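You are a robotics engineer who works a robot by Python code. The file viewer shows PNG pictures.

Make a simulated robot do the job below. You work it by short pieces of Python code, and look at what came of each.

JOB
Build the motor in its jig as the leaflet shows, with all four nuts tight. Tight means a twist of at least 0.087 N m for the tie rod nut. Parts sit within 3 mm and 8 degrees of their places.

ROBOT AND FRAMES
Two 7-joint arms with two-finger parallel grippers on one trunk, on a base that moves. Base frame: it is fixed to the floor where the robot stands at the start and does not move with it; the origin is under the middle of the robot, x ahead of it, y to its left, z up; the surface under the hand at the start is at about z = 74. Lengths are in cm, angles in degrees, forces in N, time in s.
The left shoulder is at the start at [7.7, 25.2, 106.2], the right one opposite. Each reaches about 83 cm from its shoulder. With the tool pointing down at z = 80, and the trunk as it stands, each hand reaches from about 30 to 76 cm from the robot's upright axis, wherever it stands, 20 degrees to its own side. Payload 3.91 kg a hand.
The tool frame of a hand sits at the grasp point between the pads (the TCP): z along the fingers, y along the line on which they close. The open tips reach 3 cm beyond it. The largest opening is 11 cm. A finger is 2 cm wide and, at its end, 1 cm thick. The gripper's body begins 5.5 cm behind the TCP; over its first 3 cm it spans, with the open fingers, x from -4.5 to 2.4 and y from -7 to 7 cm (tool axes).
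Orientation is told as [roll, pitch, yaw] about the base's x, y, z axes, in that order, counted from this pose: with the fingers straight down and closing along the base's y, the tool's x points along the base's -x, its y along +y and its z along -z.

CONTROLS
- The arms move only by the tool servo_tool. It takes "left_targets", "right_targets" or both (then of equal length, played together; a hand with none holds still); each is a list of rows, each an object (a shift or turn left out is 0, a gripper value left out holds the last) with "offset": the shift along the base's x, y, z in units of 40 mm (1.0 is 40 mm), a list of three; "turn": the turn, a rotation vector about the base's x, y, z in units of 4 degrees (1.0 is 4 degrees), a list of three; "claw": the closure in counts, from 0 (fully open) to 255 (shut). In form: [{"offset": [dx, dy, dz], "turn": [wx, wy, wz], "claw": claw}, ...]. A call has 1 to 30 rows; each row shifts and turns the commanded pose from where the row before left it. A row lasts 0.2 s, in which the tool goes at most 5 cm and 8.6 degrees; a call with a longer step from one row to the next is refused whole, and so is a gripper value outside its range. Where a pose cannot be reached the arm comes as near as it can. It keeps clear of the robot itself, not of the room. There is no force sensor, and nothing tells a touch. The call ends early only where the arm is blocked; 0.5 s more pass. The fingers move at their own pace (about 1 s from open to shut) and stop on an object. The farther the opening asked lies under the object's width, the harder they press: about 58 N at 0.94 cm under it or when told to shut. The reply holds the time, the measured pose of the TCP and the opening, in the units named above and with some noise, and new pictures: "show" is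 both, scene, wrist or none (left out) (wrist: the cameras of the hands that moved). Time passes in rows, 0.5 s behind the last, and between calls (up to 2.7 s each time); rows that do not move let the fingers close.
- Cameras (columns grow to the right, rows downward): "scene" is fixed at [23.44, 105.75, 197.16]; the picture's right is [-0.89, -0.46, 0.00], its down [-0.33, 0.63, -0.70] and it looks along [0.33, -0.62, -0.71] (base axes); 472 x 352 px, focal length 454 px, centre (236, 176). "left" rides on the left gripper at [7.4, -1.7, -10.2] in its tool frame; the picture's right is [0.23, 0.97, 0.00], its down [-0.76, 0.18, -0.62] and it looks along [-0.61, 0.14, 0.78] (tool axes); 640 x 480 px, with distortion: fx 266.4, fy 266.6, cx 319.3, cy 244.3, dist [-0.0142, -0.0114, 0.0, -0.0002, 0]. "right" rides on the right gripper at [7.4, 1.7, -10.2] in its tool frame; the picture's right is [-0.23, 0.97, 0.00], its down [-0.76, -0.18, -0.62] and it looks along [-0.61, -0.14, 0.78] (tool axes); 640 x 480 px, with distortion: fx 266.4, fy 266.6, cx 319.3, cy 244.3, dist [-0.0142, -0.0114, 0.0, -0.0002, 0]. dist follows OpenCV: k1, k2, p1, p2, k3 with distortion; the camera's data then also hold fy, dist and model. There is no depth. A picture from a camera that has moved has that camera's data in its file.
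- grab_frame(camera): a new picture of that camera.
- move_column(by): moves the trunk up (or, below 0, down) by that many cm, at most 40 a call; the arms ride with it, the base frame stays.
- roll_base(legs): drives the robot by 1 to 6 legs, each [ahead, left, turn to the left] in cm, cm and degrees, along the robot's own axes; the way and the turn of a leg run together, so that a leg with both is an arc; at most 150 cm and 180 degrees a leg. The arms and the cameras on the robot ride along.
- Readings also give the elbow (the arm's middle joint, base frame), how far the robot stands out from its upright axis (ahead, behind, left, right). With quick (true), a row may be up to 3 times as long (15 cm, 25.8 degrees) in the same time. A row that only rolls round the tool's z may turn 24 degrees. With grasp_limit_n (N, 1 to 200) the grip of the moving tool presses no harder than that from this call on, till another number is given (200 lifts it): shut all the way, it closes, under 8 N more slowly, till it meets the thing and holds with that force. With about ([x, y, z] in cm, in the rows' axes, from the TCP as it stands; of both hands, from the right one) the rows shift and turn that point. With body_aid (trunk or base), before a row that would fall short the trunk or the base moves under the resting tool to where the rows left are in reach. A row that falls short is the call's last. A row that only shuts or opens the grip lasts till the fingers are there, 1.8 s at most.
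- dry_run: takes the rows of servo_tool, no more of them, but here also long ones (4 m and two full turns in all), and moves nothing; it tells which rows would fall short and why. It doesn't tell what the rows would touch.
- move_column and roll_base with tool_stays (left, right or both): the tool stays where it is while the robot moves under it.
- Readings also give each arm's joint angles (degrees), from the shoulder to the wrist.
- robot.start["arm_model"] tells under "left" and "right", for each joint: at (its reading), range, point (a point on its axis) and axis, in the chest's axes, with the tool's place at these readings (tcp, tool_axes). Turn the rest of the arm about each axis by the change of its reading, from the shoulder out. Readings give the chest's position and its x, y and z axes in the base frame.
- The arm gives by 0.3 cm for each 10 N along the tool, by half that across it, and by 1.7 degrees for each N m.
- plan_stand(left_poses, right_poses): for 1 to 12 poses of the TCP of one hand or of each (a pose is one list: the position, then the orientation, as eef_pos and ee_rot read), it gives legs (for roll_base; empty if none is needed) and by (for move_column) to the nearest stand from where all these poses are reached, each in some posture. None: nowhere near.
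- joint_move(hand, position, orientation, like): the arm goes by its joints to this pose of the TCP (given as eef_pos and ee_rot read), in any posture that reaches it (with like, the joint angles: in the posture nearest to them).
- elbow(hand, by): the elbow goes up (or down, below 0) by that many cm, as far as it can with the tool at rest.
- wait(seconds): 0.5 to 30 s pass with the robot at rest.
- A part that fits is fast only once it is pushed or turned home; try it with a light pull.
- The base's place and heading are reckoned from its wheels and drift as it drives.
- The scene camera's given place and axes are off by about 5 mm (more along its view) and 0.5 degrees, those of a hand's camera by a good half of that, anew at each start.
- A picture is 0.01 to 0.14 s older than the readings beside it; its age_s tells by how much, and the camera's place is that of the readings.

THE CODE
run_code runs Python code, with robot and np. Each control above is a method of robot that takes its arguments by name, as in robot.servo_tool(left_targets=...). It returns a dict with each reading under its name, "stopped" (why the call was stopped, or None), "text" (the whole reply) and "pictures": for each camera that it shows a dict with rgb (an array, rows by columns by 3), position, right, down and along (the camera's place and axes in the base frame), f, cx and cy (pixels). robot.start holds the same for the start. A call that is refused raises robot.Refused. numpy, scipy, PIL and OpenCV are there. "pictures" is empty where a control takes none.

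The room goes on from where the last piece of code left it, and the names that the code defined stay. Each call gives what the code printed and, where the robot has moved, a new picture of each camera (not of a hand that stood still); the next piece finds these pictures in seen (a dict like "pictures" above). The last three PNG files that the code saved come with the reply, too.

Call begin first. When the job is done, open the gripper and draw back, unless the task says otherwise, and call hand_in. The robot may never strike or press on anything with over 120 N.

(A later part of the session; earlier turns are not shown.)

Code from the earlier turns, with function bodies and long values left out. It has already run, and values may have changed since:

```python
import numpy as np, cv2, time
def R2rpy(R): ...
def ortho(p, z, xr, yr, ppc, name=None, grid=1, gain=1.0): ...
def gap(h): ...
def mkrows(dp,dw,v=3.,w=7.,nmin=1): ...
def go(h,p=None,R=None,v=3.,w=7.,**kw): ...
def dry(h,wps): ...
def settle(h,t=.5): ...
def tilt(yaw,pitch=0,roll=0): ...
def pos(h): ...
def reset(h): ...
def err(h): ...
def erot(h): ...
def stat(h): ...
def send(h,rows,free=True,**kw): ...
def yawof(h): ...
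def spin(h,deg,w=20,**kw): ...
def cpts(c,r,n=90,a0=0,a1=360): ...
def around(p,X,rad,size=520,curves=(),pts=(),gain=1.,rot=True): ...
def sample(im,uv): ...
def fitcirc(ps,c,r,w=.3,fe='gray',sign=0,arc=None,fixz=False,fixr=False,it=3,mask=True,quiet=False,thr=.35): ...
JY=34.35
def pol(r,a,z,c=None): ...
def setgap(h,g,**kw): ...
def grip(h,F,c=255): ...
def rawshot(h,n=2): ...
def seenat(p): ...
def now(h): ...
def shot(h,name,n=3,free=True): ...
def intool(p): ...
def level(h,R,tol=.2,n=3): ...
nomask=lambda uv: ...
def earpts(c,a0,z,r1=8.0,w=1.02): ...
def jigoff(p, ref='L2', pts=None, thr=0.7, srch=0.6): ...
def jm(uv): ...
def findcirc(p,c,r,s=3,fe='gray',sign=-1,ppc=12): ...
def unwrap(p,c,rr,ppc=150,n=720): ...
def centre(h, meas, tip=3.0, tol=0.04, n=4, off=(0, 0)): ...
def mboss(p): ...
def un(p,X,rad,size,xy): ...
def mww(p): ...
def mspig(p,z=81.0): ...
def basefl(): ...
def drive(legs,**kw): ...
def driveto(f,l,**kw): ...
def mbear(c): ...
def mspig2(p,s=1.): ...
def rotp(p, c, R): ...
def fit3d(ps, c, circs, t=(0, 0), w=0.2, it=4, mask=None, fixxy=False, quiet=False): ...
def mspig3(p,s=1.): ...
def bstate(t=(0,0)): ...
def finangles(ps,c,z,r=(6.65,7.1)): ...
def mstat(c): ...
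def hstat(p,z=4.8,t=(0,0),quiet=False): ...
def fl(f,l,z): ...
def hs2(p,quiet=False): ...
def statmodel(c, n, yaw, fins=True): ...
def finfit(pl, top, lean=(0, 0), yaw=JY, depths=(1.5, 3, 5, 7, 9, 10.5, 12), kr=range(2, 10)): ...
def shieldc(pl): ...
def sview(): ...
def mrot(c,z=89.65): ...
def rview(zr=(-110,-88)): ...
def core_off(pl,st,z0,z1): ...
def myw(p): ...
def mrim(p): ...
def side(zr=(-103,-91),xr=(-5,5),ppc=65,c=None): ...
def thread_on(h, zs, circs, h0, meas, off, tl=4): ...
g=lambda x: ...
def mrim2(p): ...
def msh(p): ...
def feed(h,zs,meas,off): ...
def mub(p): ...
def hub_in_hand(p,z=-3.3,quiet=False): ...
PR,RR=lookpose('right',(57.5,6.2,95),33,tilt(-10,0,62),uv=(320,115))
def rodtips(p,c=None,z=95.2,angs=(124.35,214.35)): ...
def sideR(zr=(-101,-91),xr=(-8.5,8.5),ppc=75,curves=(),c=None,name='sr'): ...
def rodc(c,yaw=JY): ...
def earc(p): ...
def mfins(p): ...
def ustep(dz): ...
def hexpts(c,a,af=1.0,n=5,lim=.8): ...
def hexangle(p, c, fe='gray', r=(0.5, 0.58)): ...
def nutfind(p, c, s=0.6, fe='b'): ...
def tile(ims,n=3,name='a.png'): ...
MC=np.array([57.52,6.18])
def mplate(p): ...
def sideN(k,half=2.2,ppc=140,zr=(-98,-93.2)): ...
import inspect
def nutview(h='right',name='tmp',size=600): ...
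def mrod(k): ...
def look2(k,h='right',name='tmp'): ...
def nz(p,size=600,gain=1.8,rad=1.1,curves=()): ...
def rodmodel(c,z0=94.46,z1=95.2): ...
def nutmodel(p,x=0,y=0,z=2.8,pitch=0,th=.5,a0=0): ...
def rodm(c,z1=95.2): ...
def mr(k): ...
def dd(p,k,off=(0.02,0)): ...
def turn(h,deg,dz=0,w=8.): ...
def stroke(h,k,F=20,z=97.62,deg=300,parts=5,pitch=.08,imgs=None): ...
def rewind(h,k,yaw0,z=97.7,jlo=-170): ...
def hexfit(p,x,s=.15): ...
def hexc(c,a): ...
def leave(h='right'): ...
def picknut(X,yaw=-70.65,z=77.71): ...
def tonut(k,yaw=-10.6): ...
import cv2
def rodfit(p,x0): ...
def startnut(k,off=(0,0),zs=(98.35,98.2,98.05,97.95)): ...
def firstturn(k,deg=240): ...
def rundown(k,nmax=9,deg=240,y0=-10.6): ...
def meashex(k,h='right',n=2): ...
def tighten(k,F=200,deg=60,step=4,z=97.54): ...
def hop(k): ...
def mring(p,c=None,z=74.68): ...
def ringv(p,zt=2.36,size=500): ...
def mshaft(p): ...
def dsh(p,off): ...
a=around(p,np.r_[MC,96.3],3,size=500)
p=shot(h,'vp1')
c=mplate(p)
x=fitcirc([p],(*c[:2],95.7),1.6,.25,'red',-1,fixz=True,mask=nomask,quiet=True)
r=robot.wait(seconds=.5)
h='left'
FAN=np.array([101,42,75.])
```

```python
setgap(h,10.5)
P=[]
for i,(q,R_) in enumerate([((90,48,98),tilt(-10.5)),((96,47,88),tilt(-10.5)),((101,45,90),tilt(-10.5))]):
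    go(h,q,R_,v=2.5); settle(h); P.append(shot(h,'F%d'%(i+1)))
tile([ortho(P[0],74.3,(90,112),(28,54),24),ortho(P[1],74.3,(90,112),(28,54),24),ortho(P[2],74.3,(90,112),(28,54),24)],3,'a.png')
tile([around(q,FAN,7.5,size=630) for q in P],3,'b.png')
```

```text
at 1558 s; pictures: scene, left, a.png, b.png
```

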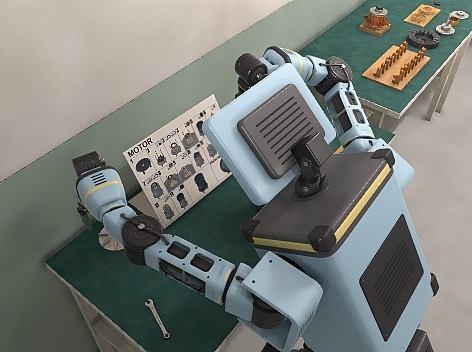

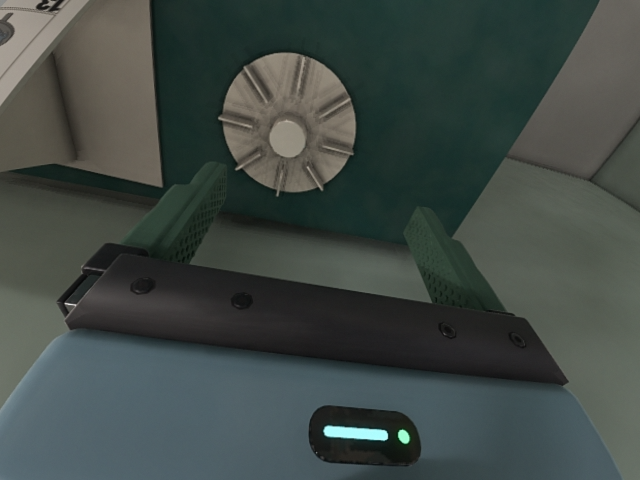

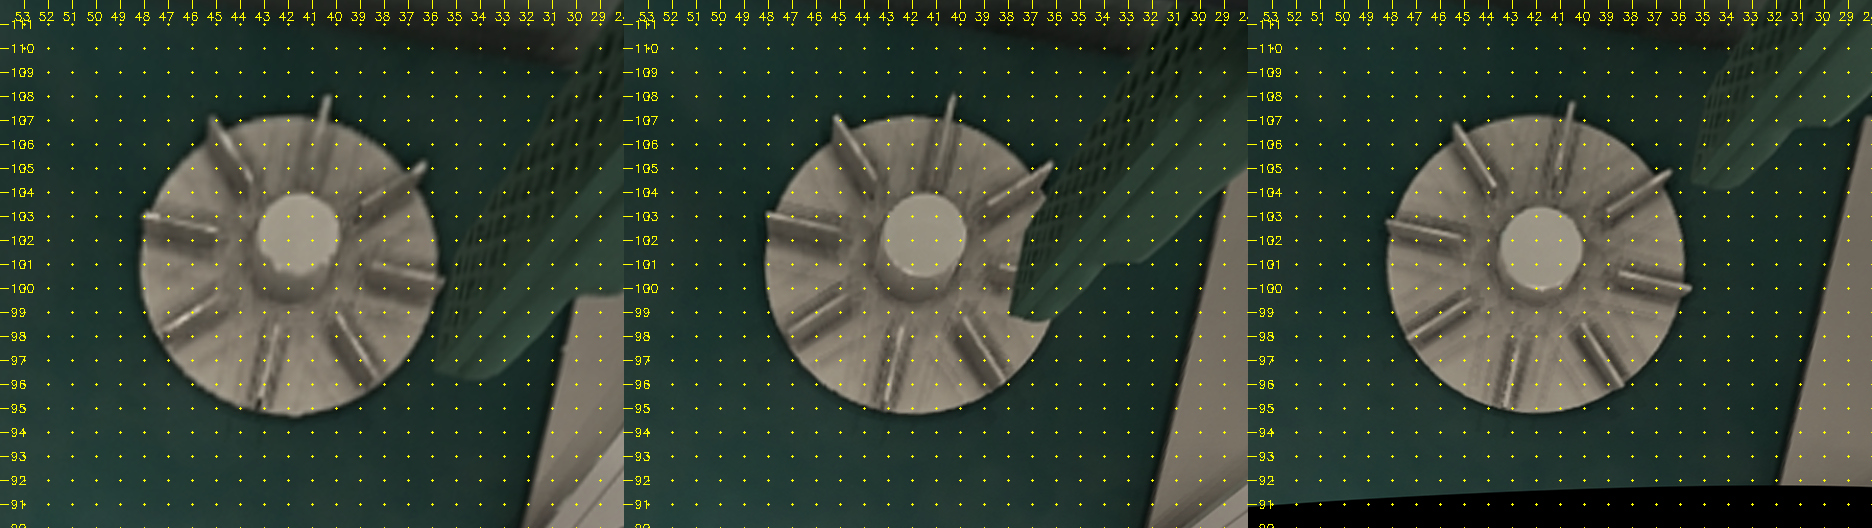

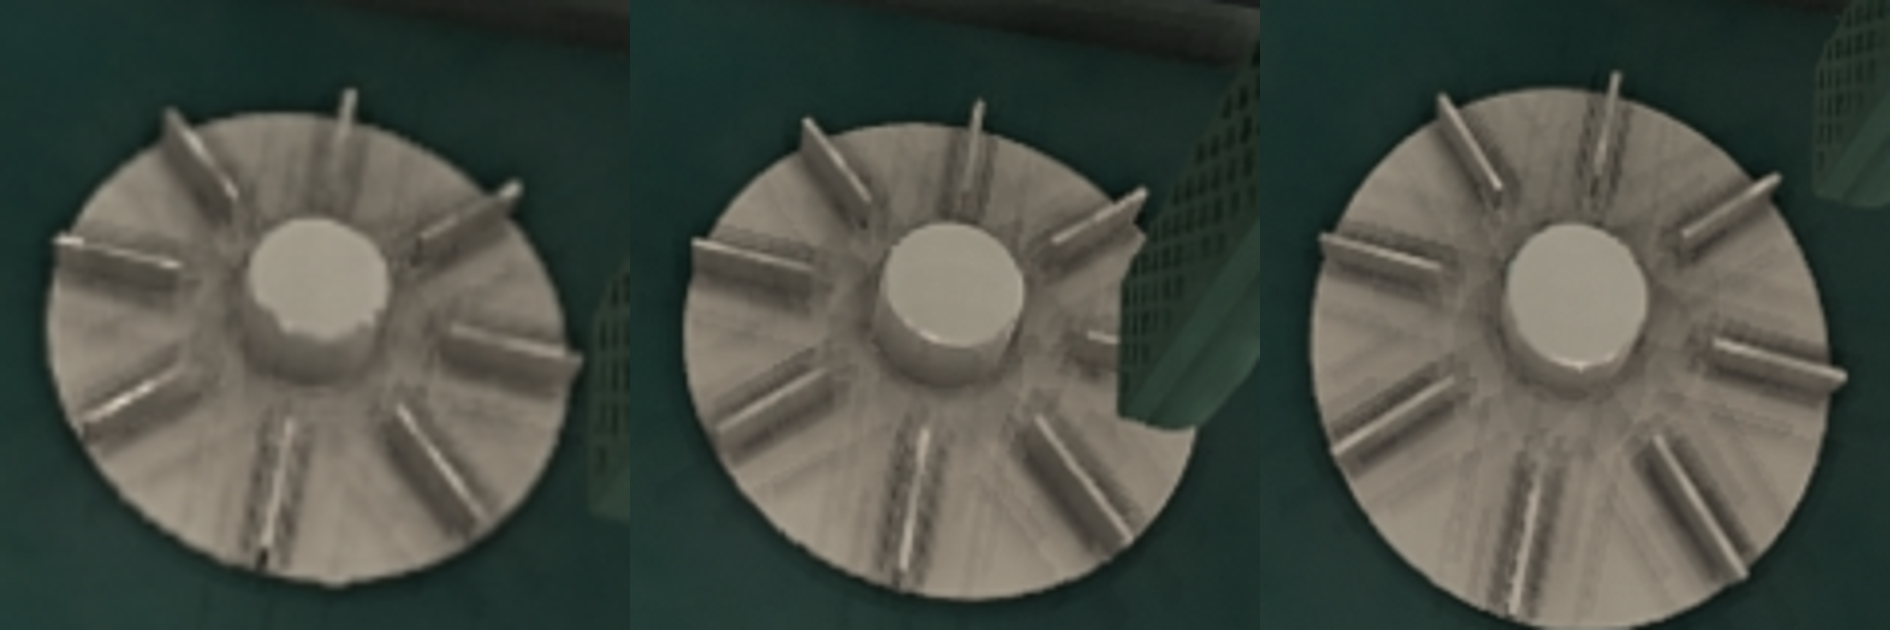

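```python
d=fitcirc(P,(101,41.95,74.3),6.2,.4,'r',-1,mask=nomask,quiet=True); print('disc',d)
hb=fitcirc(P,(101,41.95,76.6),1.55,.3,'gray',-1,mask=nomask,quiet=True); print('hub',hb)
ims=[]
for z in (75.6,76.0,76.4,76.8):
    A=ortho(P[1],z,(96,106),(37,47),45,grid=1).astype(float); B=ortho(P[2],z,(96,106),(37,47),45,grid=1).astype(float)
    g=lambda I:np.clip((I[...,0]-90)*3,0,255)
    ims.append(np.dstack([g(A),g(B),g(B)]).astype(np.uint8))
tile(ims,4,'a.png')
```

```text
disc [101.    41.96  74.18   6.22]
hub [100.93  41.96  76.55   1.58]
at 1558 s; pictures: a.png
```

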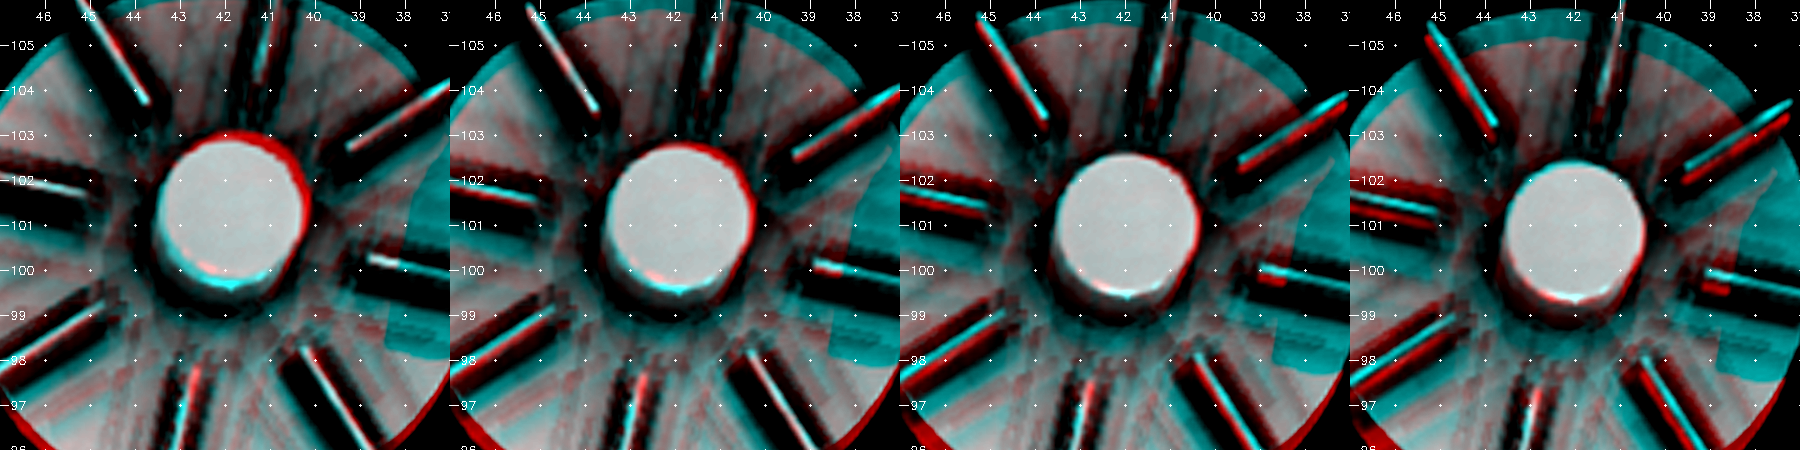

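```python
FC=np.array([100.96,41.96,76.55])
def mhub(p,c=None):
    c=FC if c is None else c
    x=fitcirc([p],tuple(c),1.58,.3,'gray',-1,fixz=True,fixr=True,mask=nomask,quiet=True); return np.r_[x[:2],c[2]]
setgap(h,3.8); go(h,(*FC[:2],86),tilt(-35.1),v=2); go(h,(*FC[:2],80.4),v=1.5); settle(h); level(h,tilt(-35.1),.2); stat(h)
p,x=centre(h,mhub,tip=3.,tol=.05,n=5)
d=fitcirc([p],(*x[:2],74.18),6.22,.3,'r',-1,fixz=True,fixr=True,mask=nomask,quiet=True); print(d)
tile([around(p,x,7,size=700,curves=[cpts(x,1.58,40),cpts(d[:3],6.22,80)])],1,'a.png')
```

```text
big error [-0.16  1.21  1.68] [ 0.1   0.17 10.5 ]
big error [-0.1   1.07  1.02] [ 0.17 -0.57  3.66]
left est [100.92  42.35  80.77] [  0.3  -0.4 -25.9] err [-0.29  0.37  0.59] [-0.  0.  0.] gap 3.79 j [ 119.   15.  -90.   39.  -92.   86. -172.] t 1564.4
  tcp [100.74  42.68  81.23] [  0.3  -0.4 -25.9] target [100.91  41.9   76.55] d [ 0.14 -0.79]
  tcp [100.83  42.    81.22] [  0.2  -0.4 -25.9] target [100.95  41.88  76.55] d [ 0.1  -0.12]
  tcp [100.87  41.93  81.19] [  0.2  -0.4 -25.9] target [100.91  41.89  76.55] d [ 0.01 -0.04]
[101.07  41.86  74.18   6.22]
at 1566 s; pictures: scene, left, a.png
```

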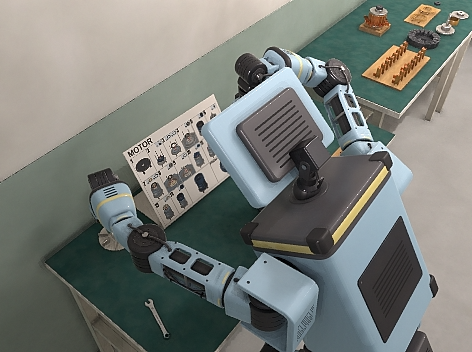

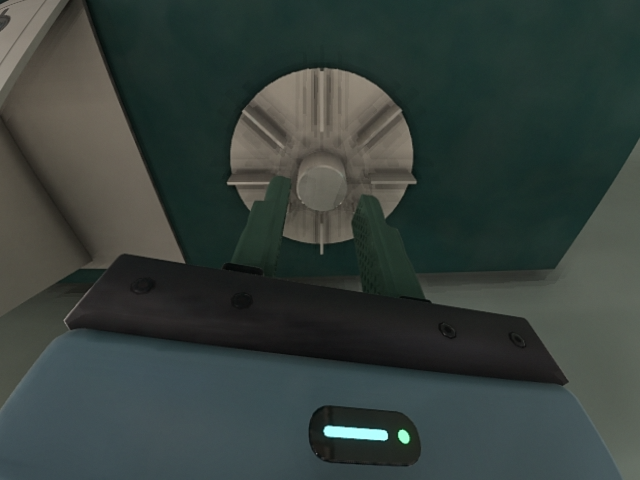

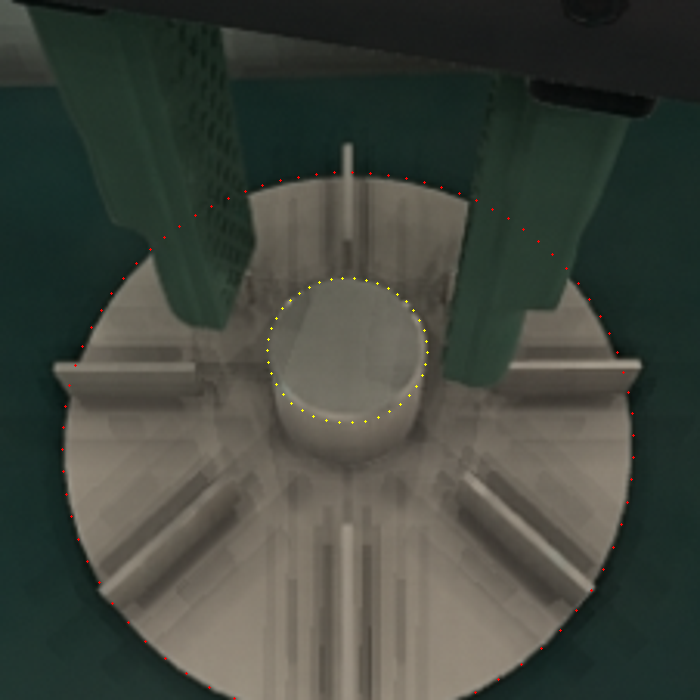

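```python
reset(h); spin(h,9.9-yawof(h)); level(h,tilt(9.9),.2); go(h,(*FC[:2],80.2),v=1); settle(h); stat(h)
p,x=centre(h,mhub,tip=3.,tol=.05,n=5); FC[:2]=x[:2]
for z in (79.4,78.8,78.3,78.0):
    t=(mhub(p)-(p['tcp']+p['R']@np.array([0,0,2.5])))[:2]
    send(h,mkrows((*(t*.7),z-pos(h)[2]),(0,0,0),v=.4),free=False)
    p=shot(h,'fg0',free=False); x=mhub(p); print(z,p['tcp'].round(2),err(h).round(2),'in tool',(p['R'].T@(x-p['tcp'])).round(2))
    if p['tcp'][2]-z>.25: break
tile([around(p,x,7,size=700,curves=[cpts(x,1.58,40),cpts((*x[:2],74.1),6.22,80)])],1,'a.png')
```

```text
left est [100.91  41.99  80.21] [-0.1  0.  10.2] err [0.15 0.03 0.05] [ 0. -0. -0.] gap 3.79 j [ 117.   11.  -92.   32.  -90.   84. -139.] t 1569.2
  tcp [101.01  42.03  80.31] [-0.1 -0.  10.2] target [101.08  41.93  76.55] d [ 0.07 -0.1 ]
  tcp [100.97  41.96  80.31] [-0.1  0.  10.3] target [100.88  41.91  76.55] d [-0.09 -0.04]
  tcp [100.94  41.95  80.3 ] [-0.2  0.  10.3] target [100.88  41.9   76.55] d [-0.06 -0.04]
  tcp [100.93  41.88  80.29] [-0.2 -0.  10.3] target [100.97  41.89  76.55] d [0.04 0.02]
79.4 [101.1   41.93  79.33] [ 0.15  0.01 -0.17] in tool [0.09 0.01 2.78]
78.8 [100.93  41.81  78.77] [ 0.05 -0.06 -0.05] in tool [-0.    0.07  2.22]
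78.3 [101.    41.96  78.31] [ 0.09  0.07 -0.04] in tool [-0.07  0.02  1.76]
78.0 [100.88  41.94  78.04] [-0.05 -0.03  0.03] in tool [-0.04  0.01  1.49]
at 1573 s; pictures: scene, left, a.png
```

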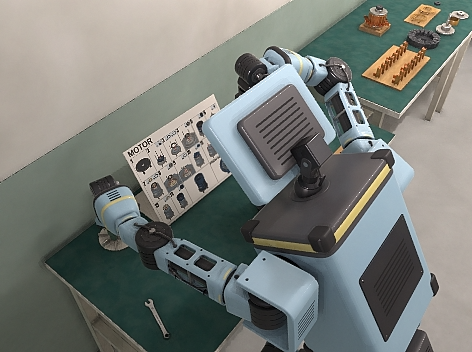

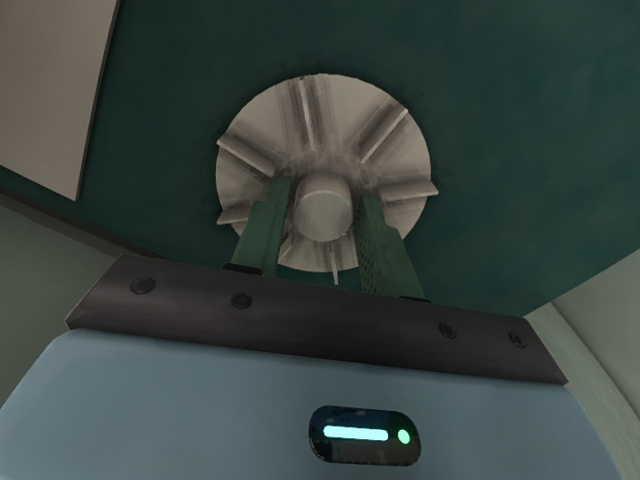

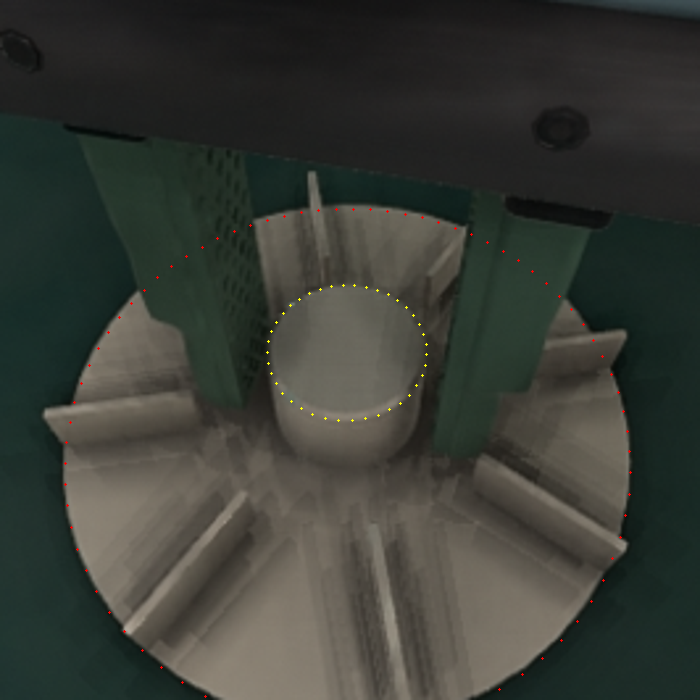

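```python
grip(h,35); p1=shot(h,'fg1'); 
send(h,mkrows((0,0,3),(0,0,0),v=.6)); settle(h); p2=shot(h,'fg2'); stat(h)
def fanin(p):
    X=p['tcp']+p['R']@np.array([0,0,1.49]); x=mhub(p,X)
    d=fitcirc([p],(*x[:2],X[2]-2.3),6.22,.25,'r',-1,fixz=True,fixr=True,mask=nomask,quiet=True)
    print('hub in tool',(p['R'].T@(x-p['tcp'])).round(2),'disc',(p['R'].T@(d[:3]-p['tcp'])).round(2))
    return around(p,x,7,size=600,curves=[cpts(x,1.58,40),cpts(d[:3],6.22,80)])
tile([fanin(p1),fanin(p2)],2,'a.png')
```

```text
grip gap 3.1
left est [100.9   41.94  81.03] [-0.1  0.  10.2] err [0.   0.03 0.04] [-0.  -0.   0.1] gap 3.1 j [ 118.   11.  -92.   32.  -90.   84. -139.] t 1576.6
hub in tool [-0.05 -0.05  1.49] disc [-0.1   0.01  3.79]
hub in tool [-0.05 -0.04  1.49] disc [-0.09  0.01  3.79]
at 1577 s; pictures: scene, left, a.png
```

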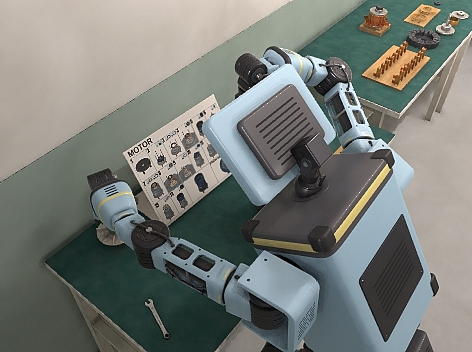

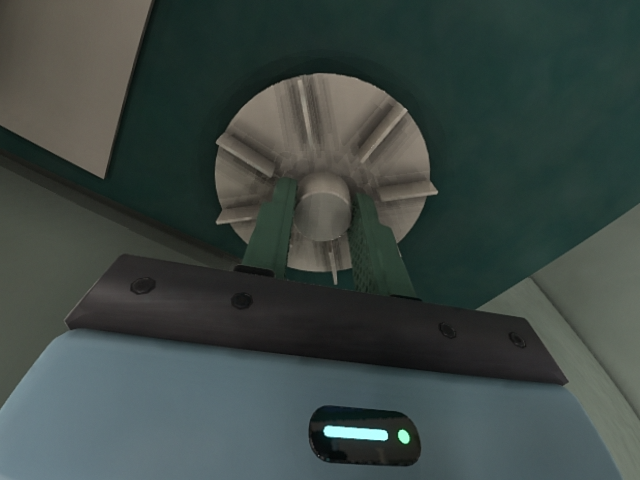

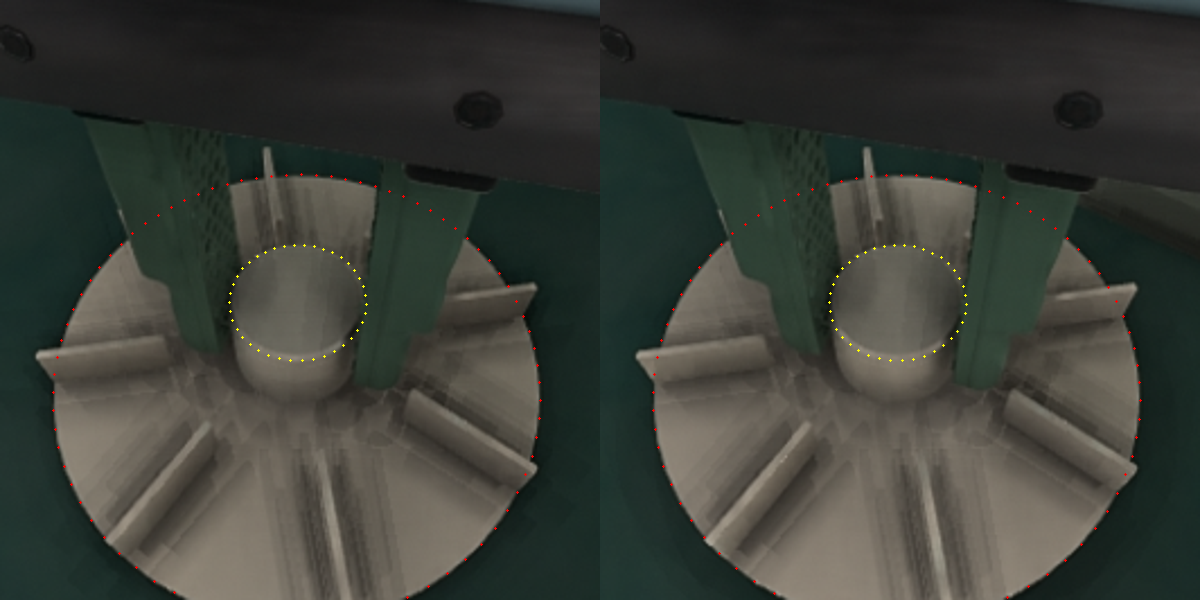

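```python
go(h,(98,46,92),v=2); go(h,(85,52,108),v=2.5); go(h,(74,52,109),v=2.5)
driveto(7.6,19.5); reset('left'); reset('right'); stat('left'); stat('right'); print(PR,R2rpy(RR))
pr=shot('right','tmp'); print(mplate(pr))
```

```text
base [11.23, 17.72, -9.5] [ 7.8 19.5 -9.5] [49.7, 31.2, 56.8, 51.4]
left est [ 57.35  36.28 109.35] [-0.1  0.  10.4] err [0. 0. 0.] [0. 0. 0.] gap 3.1 j [152.  53. -85. 111. -62. 109. -97.] t 1584.8
right est [ 52.74  -7.88 110.02] [ -0.1  -0.2 -10.1] err [0. 0. 0.] [0. 0. 0.] gap 5.01 j [ 148.   40.  -82.  104.  -64.  109. -110.] t 1584.8
[ 54.28 -13.01 105.07] [ 62.   0. -10.]
[57.67  6.19 94.4   6.4 ]
at 1585 s; pictures: scene, right, left
```

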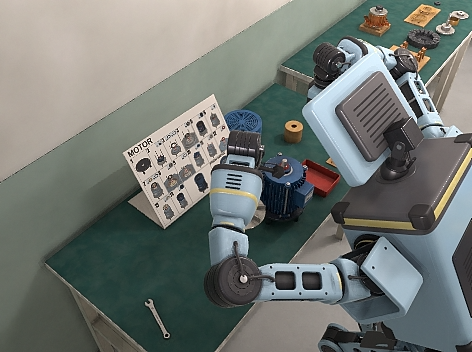

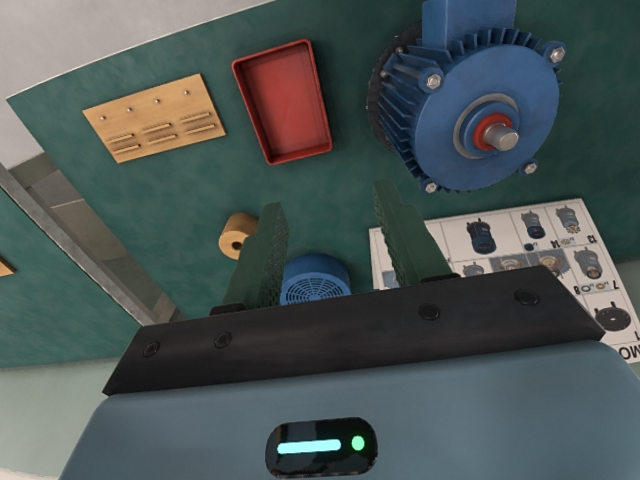

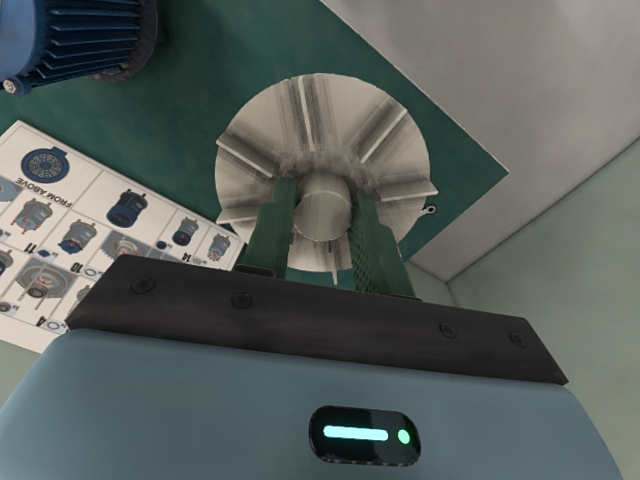

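```python
MC=np.array([57.66,6.18]); ROD=[pol(7,JY+90*i,95.2,MC) for i in range(4)]
RL=tilt(-10,0,84); PL=np.array([56.5,-13,95.8]); print(RL[:,2],R2rpy(RL))
print(dry('right',[(PR,RR),(PL,RL)])['text'])
```

```text
[ 0.17  0.98 -0.1 ] [ 84.   0. -10.]
every row is in reach
every row is in reach
at 1585 s; pictures: scene
```

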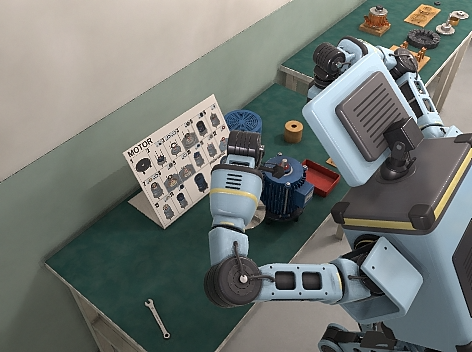

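```python
setgap('right',10.5); go('right',(54,-15,106),RR,v=2); go('right',PL,RL,v=1.5); settle('right'); stat('right')
r=robot.wait(seconds=.5); print(r['right_elbow'])
h='left'
# vanes lie at tool yaw -22.8 mod 45 -> for vanes at -10.65 use yaw 12.15
go(h,(66,14,110),tilt(12.1),v=2); settle(h); pa=shot(h,'fp0'); print(mplate(pa))
go(h,(*MC,106),v=1.5); settle(h); level(h,tilt(12.1),.2); pb=shot(h,'fp1'); stat(h)
o,pr=sideR(zr=(-104,-92),xr=(-8.5,8.5),ppc=65)
tile([o],1,'a.png'); tile([around(pa,np.r_[MC,95],11,size=700,curves=[cpts((*MC,94.4),6.4,80)]),around(pb,np.r_[MC,95],11,size=700,curves=[cpts((*MC,94.4),6.4,80)])],2,'b.png')
```

```text
right est [ 56.52 -13.11  95.78] [83.9 -0.4 -9.9] err [-0.   -0.06 -0.01] [-0.2 -0.1  0. ] gap 10.44 j [  79.   65.  -49.  101.  -26.   61. -173.] t 1590.5
[23.41, -39.17, 96.79]
[57.62  6.14 94.4   6.4 ]
left est [ 57.55   6.12 105.99] [-0.   0.1 12.1] err [ 0.03 -0.03 -0.1 ] [-0.1 -0.   0. ] gap 3.1 j [146.   5. -88.  80. -67.  98. -81.] t 1598.8
at 1599 s; pictures: scene, right, left, a.png, b.png
```

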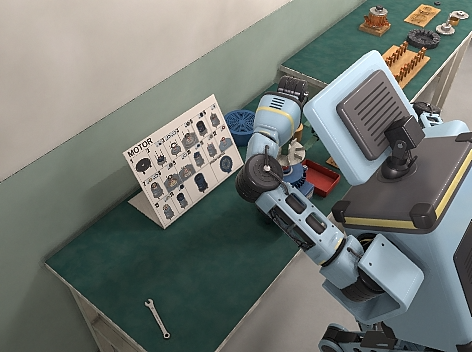

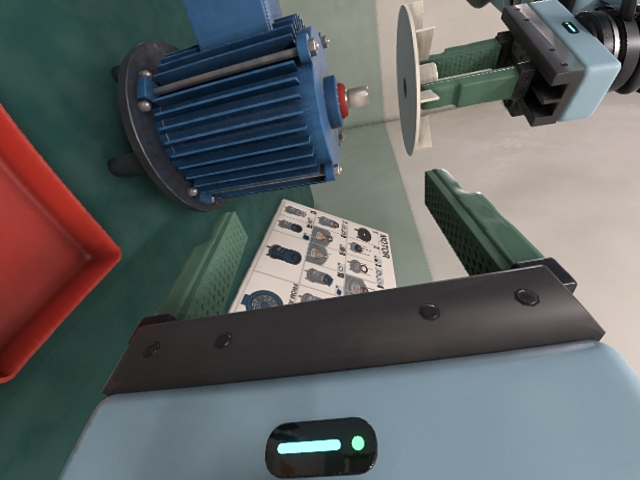

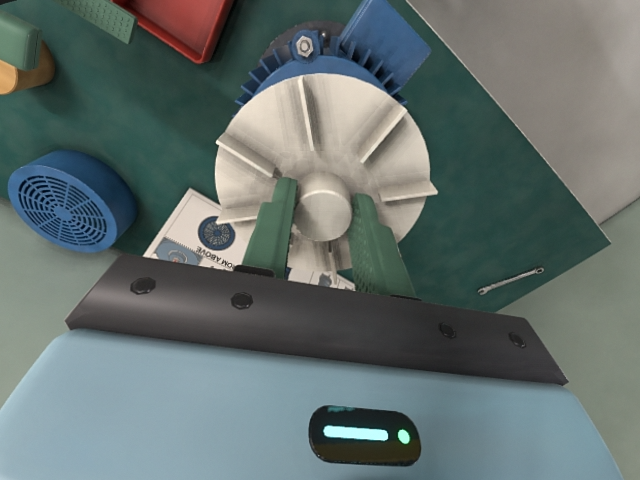

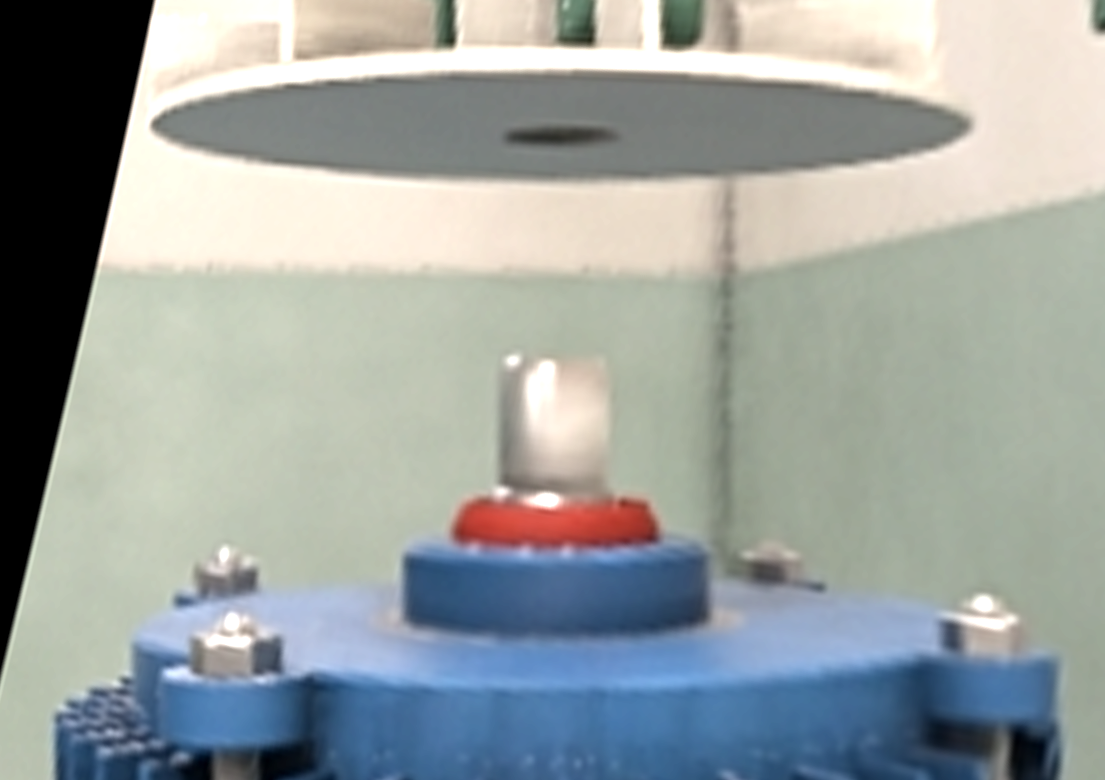

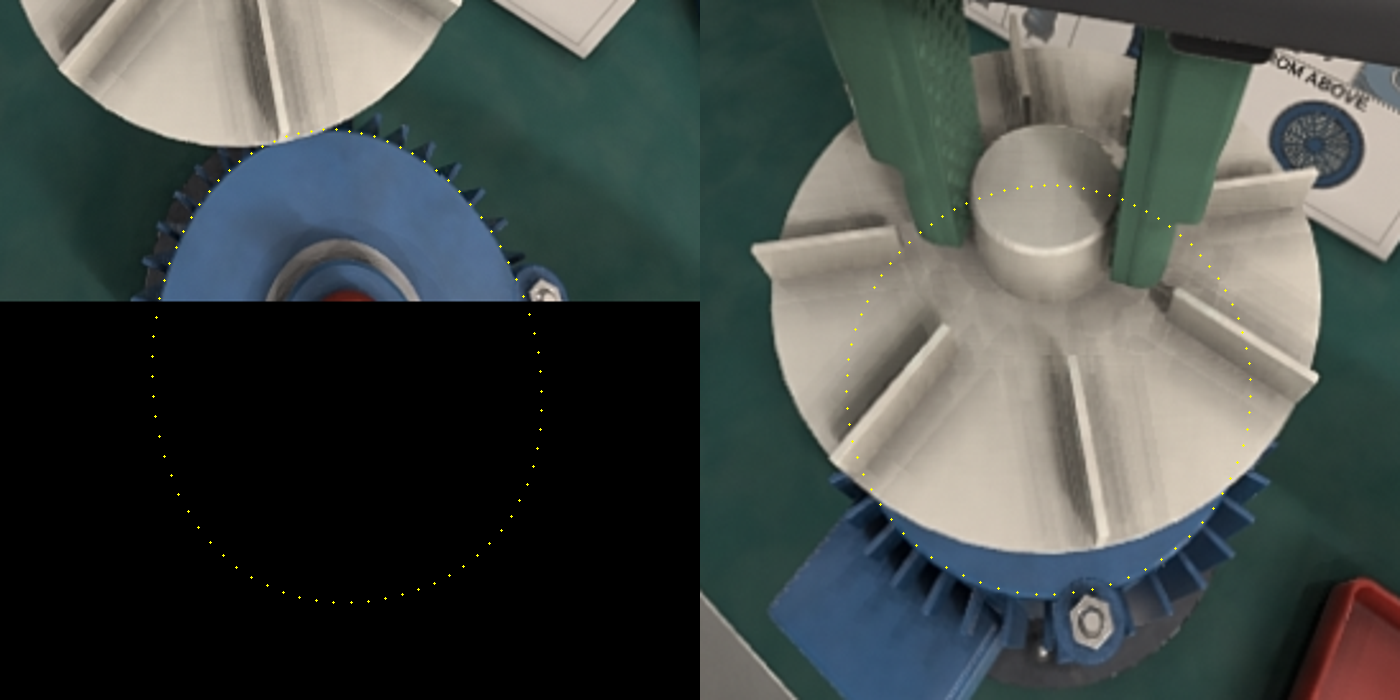

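```python
FOFF=(-.06,0)
def fan_meas(show=True):
    p=shot('left','fp2')
    x=pol(7,JY+180,94.98,MC); c,a,s=hexfit(p,x,.25); mc=c[:2]-(x[:2]-MC)-np.array([-.02,-.09])
    f=(p['tcp']+p['R']@np.array([*FOFF,4.0]))
    o,pr=sideR(zr=(-100.5,-95.5),xr=(-7,7),ppc=120)
    print('tcp',p['tcp'].round(2),'motor by nut',mc.round(2),'d',(mc-f[:2]).round(2),'hex',round(a),round(s,2))
    return p,o,mc-f[:2]
go(h,(*MC,103.1),v=1); settle(h)
p,o,d=fan_meas()
for u in range(-7,8): cv2.line(o,(int((u+7)*120),0),(int((u+7)*120),14),(255,255,0),1)
tile([o],1,'a.png')
```

```text
tcp [ 57.69   6.33 103.01] motor by nut [57.65  6.24] d [-0.11 -0.1 ] hex 7 0.81
at 1600 s; pictures: scene, left, a.png
```

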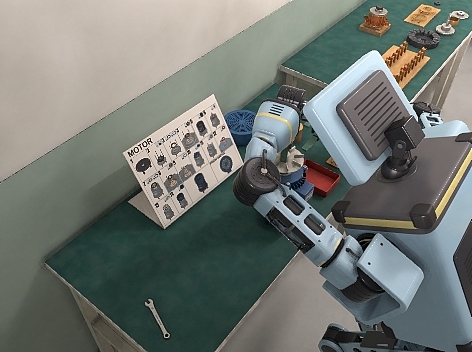

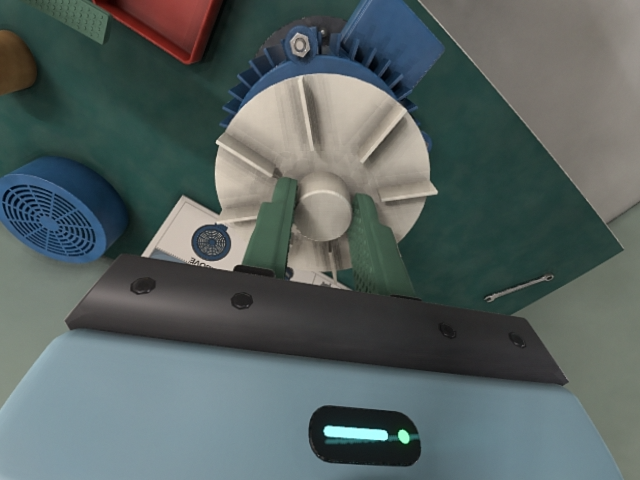

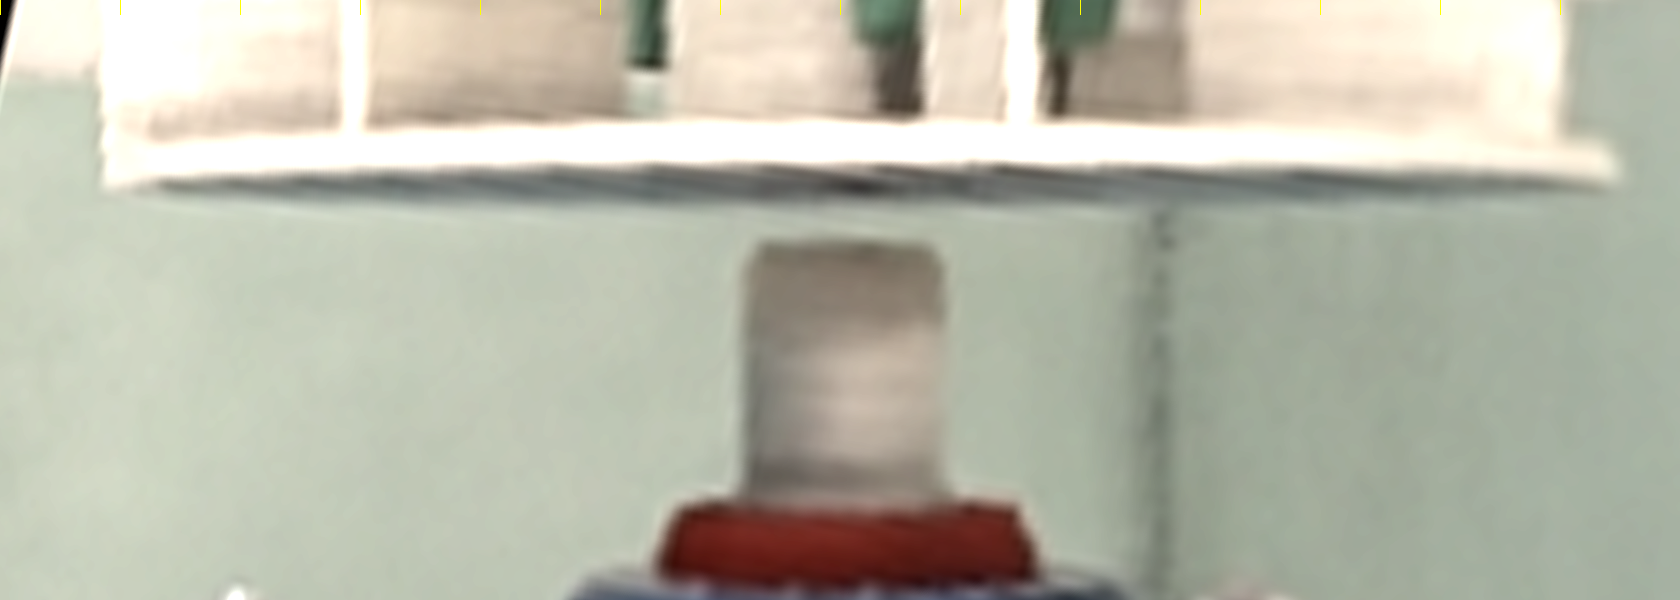

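```python
DB_=np.array([-.04,.02])
send(h,mkrows((-.15,-.08,-.25),(0,0,0)),free=False)
ims=[]
for z in (102.65,102.4,102.15,101.8):
    p,o,d=fan_meas()
    send(h,mkrows((*((d+DB_)*.6),z-pos(h)[2]),(0,0,0),v=.35),free=False)
    q=shot(h,'tmp',free=False); print(z,q['tcp'].round(2),err(h).round(2),erot(h).round(1),round(gap(h),2))
    ims.append(sideR(zr=(-100,-95.5),xr=(-7,7),ppc=66)[0])
    if q['tcp'][2]-z>.2: break
tile(ims,2,'a.png')
```

```text
tcp [ 57.63   6.2  102.75] motor by nut [57.67  6.25] d [-0.03  0.04] hex 7 0.81
102.65 [ 57.67   6.22 102.73] [ 0.12 -0.11  0.05] [ 0.1 -0.2 -0.2] 3.1
tcp [ 57.63   6.21 102.71] motor by nut [57.67  6.23] d [-0.03  0.  ] hex 7 0.82
102.4 [ 57.55   6.23 102.42] [ 0.07 -0.05 -0.03] [ 0.1 -0.2 -0.2] 3.1
tcp [ 57.53   6.22 102.42] motor by nut [57.64  6.19] d [ 0.04 -0.05] hex 7 0.82
102.15 [ 57.53   6.18 102.21] [0.05 0.02 0.03] [ 0.1 -0.2 -0.2] 3.1
tcp [ 57.51   6.18 102.19] motor by nut [57.68  6.25] d [0.1  0.05] hex 8 0.83
101.8 [ 57.59   6.19 101.88] [ 0.05 -0.05  0.11] [ 0.1 -0.1 -0.2] 3.1
at 1603 s; pictures: scene, left, a.png
```

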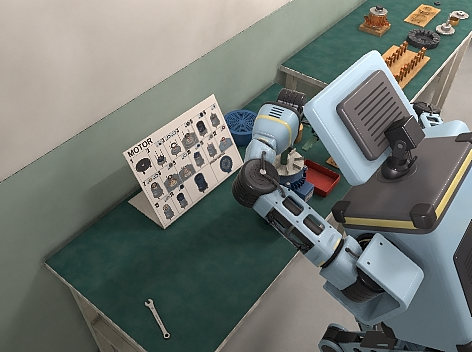

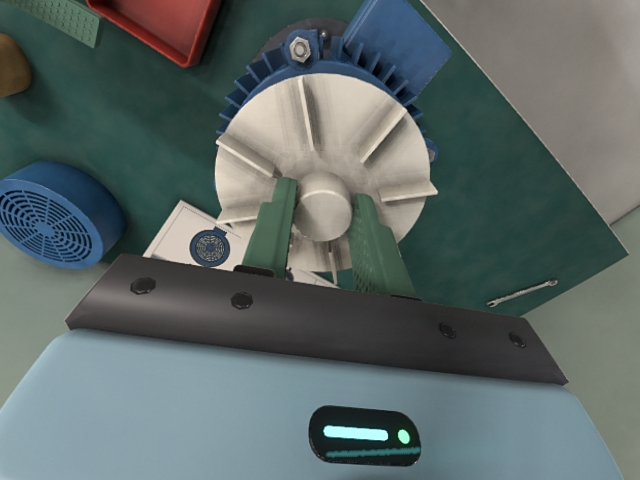

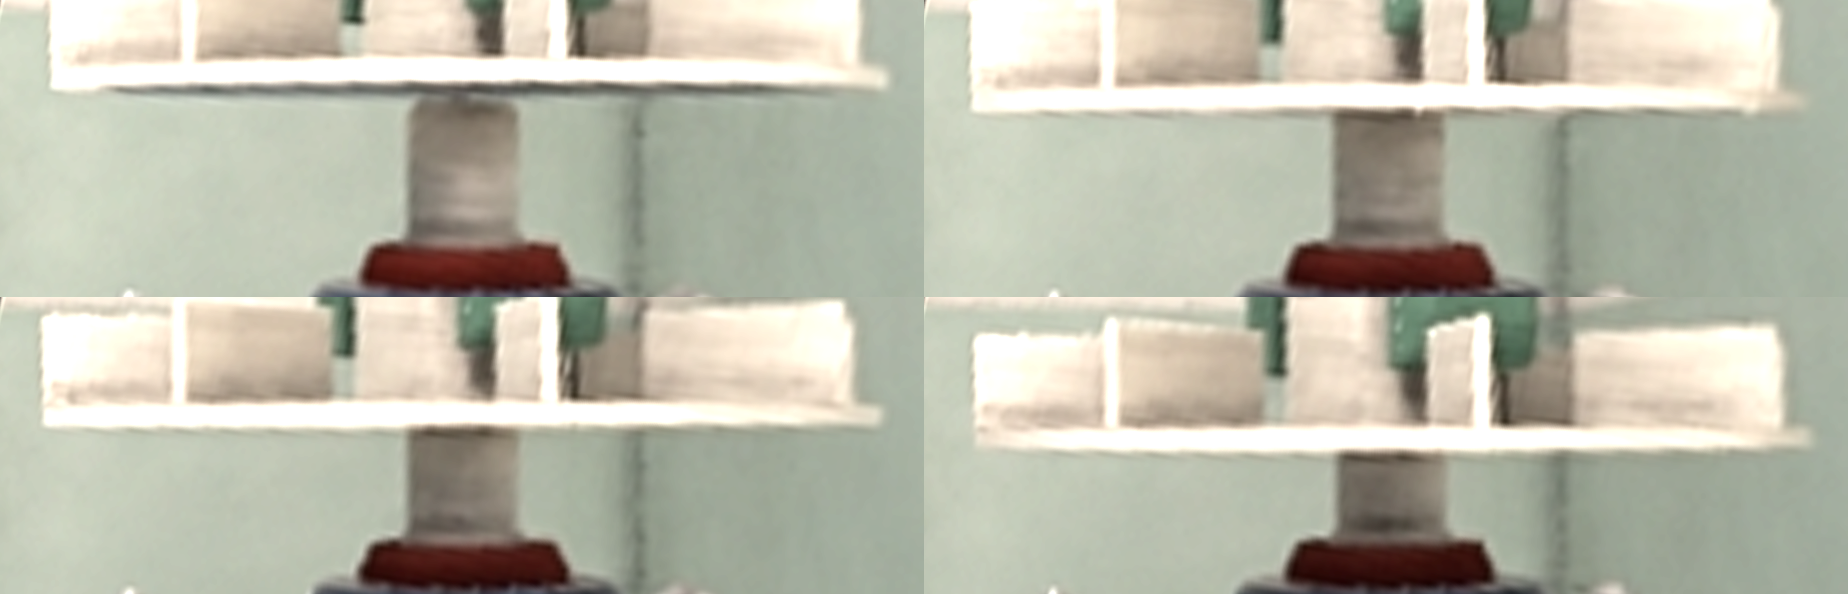

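```python
ims=[]
for z in (101.4,101.0,100.7,100.45,100.2,99.95):
    send(h,mkrows((0,0,z-pos(h)[2]),(0,0,0),v=.35),free=False)
    q=shot(h,'tmp',free=False); print(z,q['tcp'].round(2),err(h).round(2),erot(h).round(1),round(gap(h),2))
    ims.append(sideR(zr=(-99.5,-95),xr=(-7,7),ppc=66)[0])
    if q['tcp'][2]-z>.4: break
tile(ims,2,'a.png')
```

```text
101.4 [ 57.47   6.18 101.34] [-0.08 -0.09 -0.13] [ 0.1 -0.2 -0.2] 3.1
101.0 [ 57.51   6.32 101.03] [ 0.02  0.05 -0.03] [ 0.  -0.3 -0.2] 3.1
100.7 [ 57.51   6.27 100.72] [-0.02 -0.03  0.  ] [-0.1 -0.4 -0.2] 3.1
100.45 [ 57.53   6.22 100.5 ] [-0.03 -0.05  0.05] [-0.  -0.1 -0.2] 3.1
100.2 [ 57.57   6.25 100.55] [0.05 0.01 0.25] [-0.1 -0.1 -0.2] 3.1
99.95 [ 57.55   6.28 100.55] [0.03 0.04 0.5 ] [-0.2 -0.1 -0.3] 3.1
at 1607 s; pictures: scene, left, a.png
```

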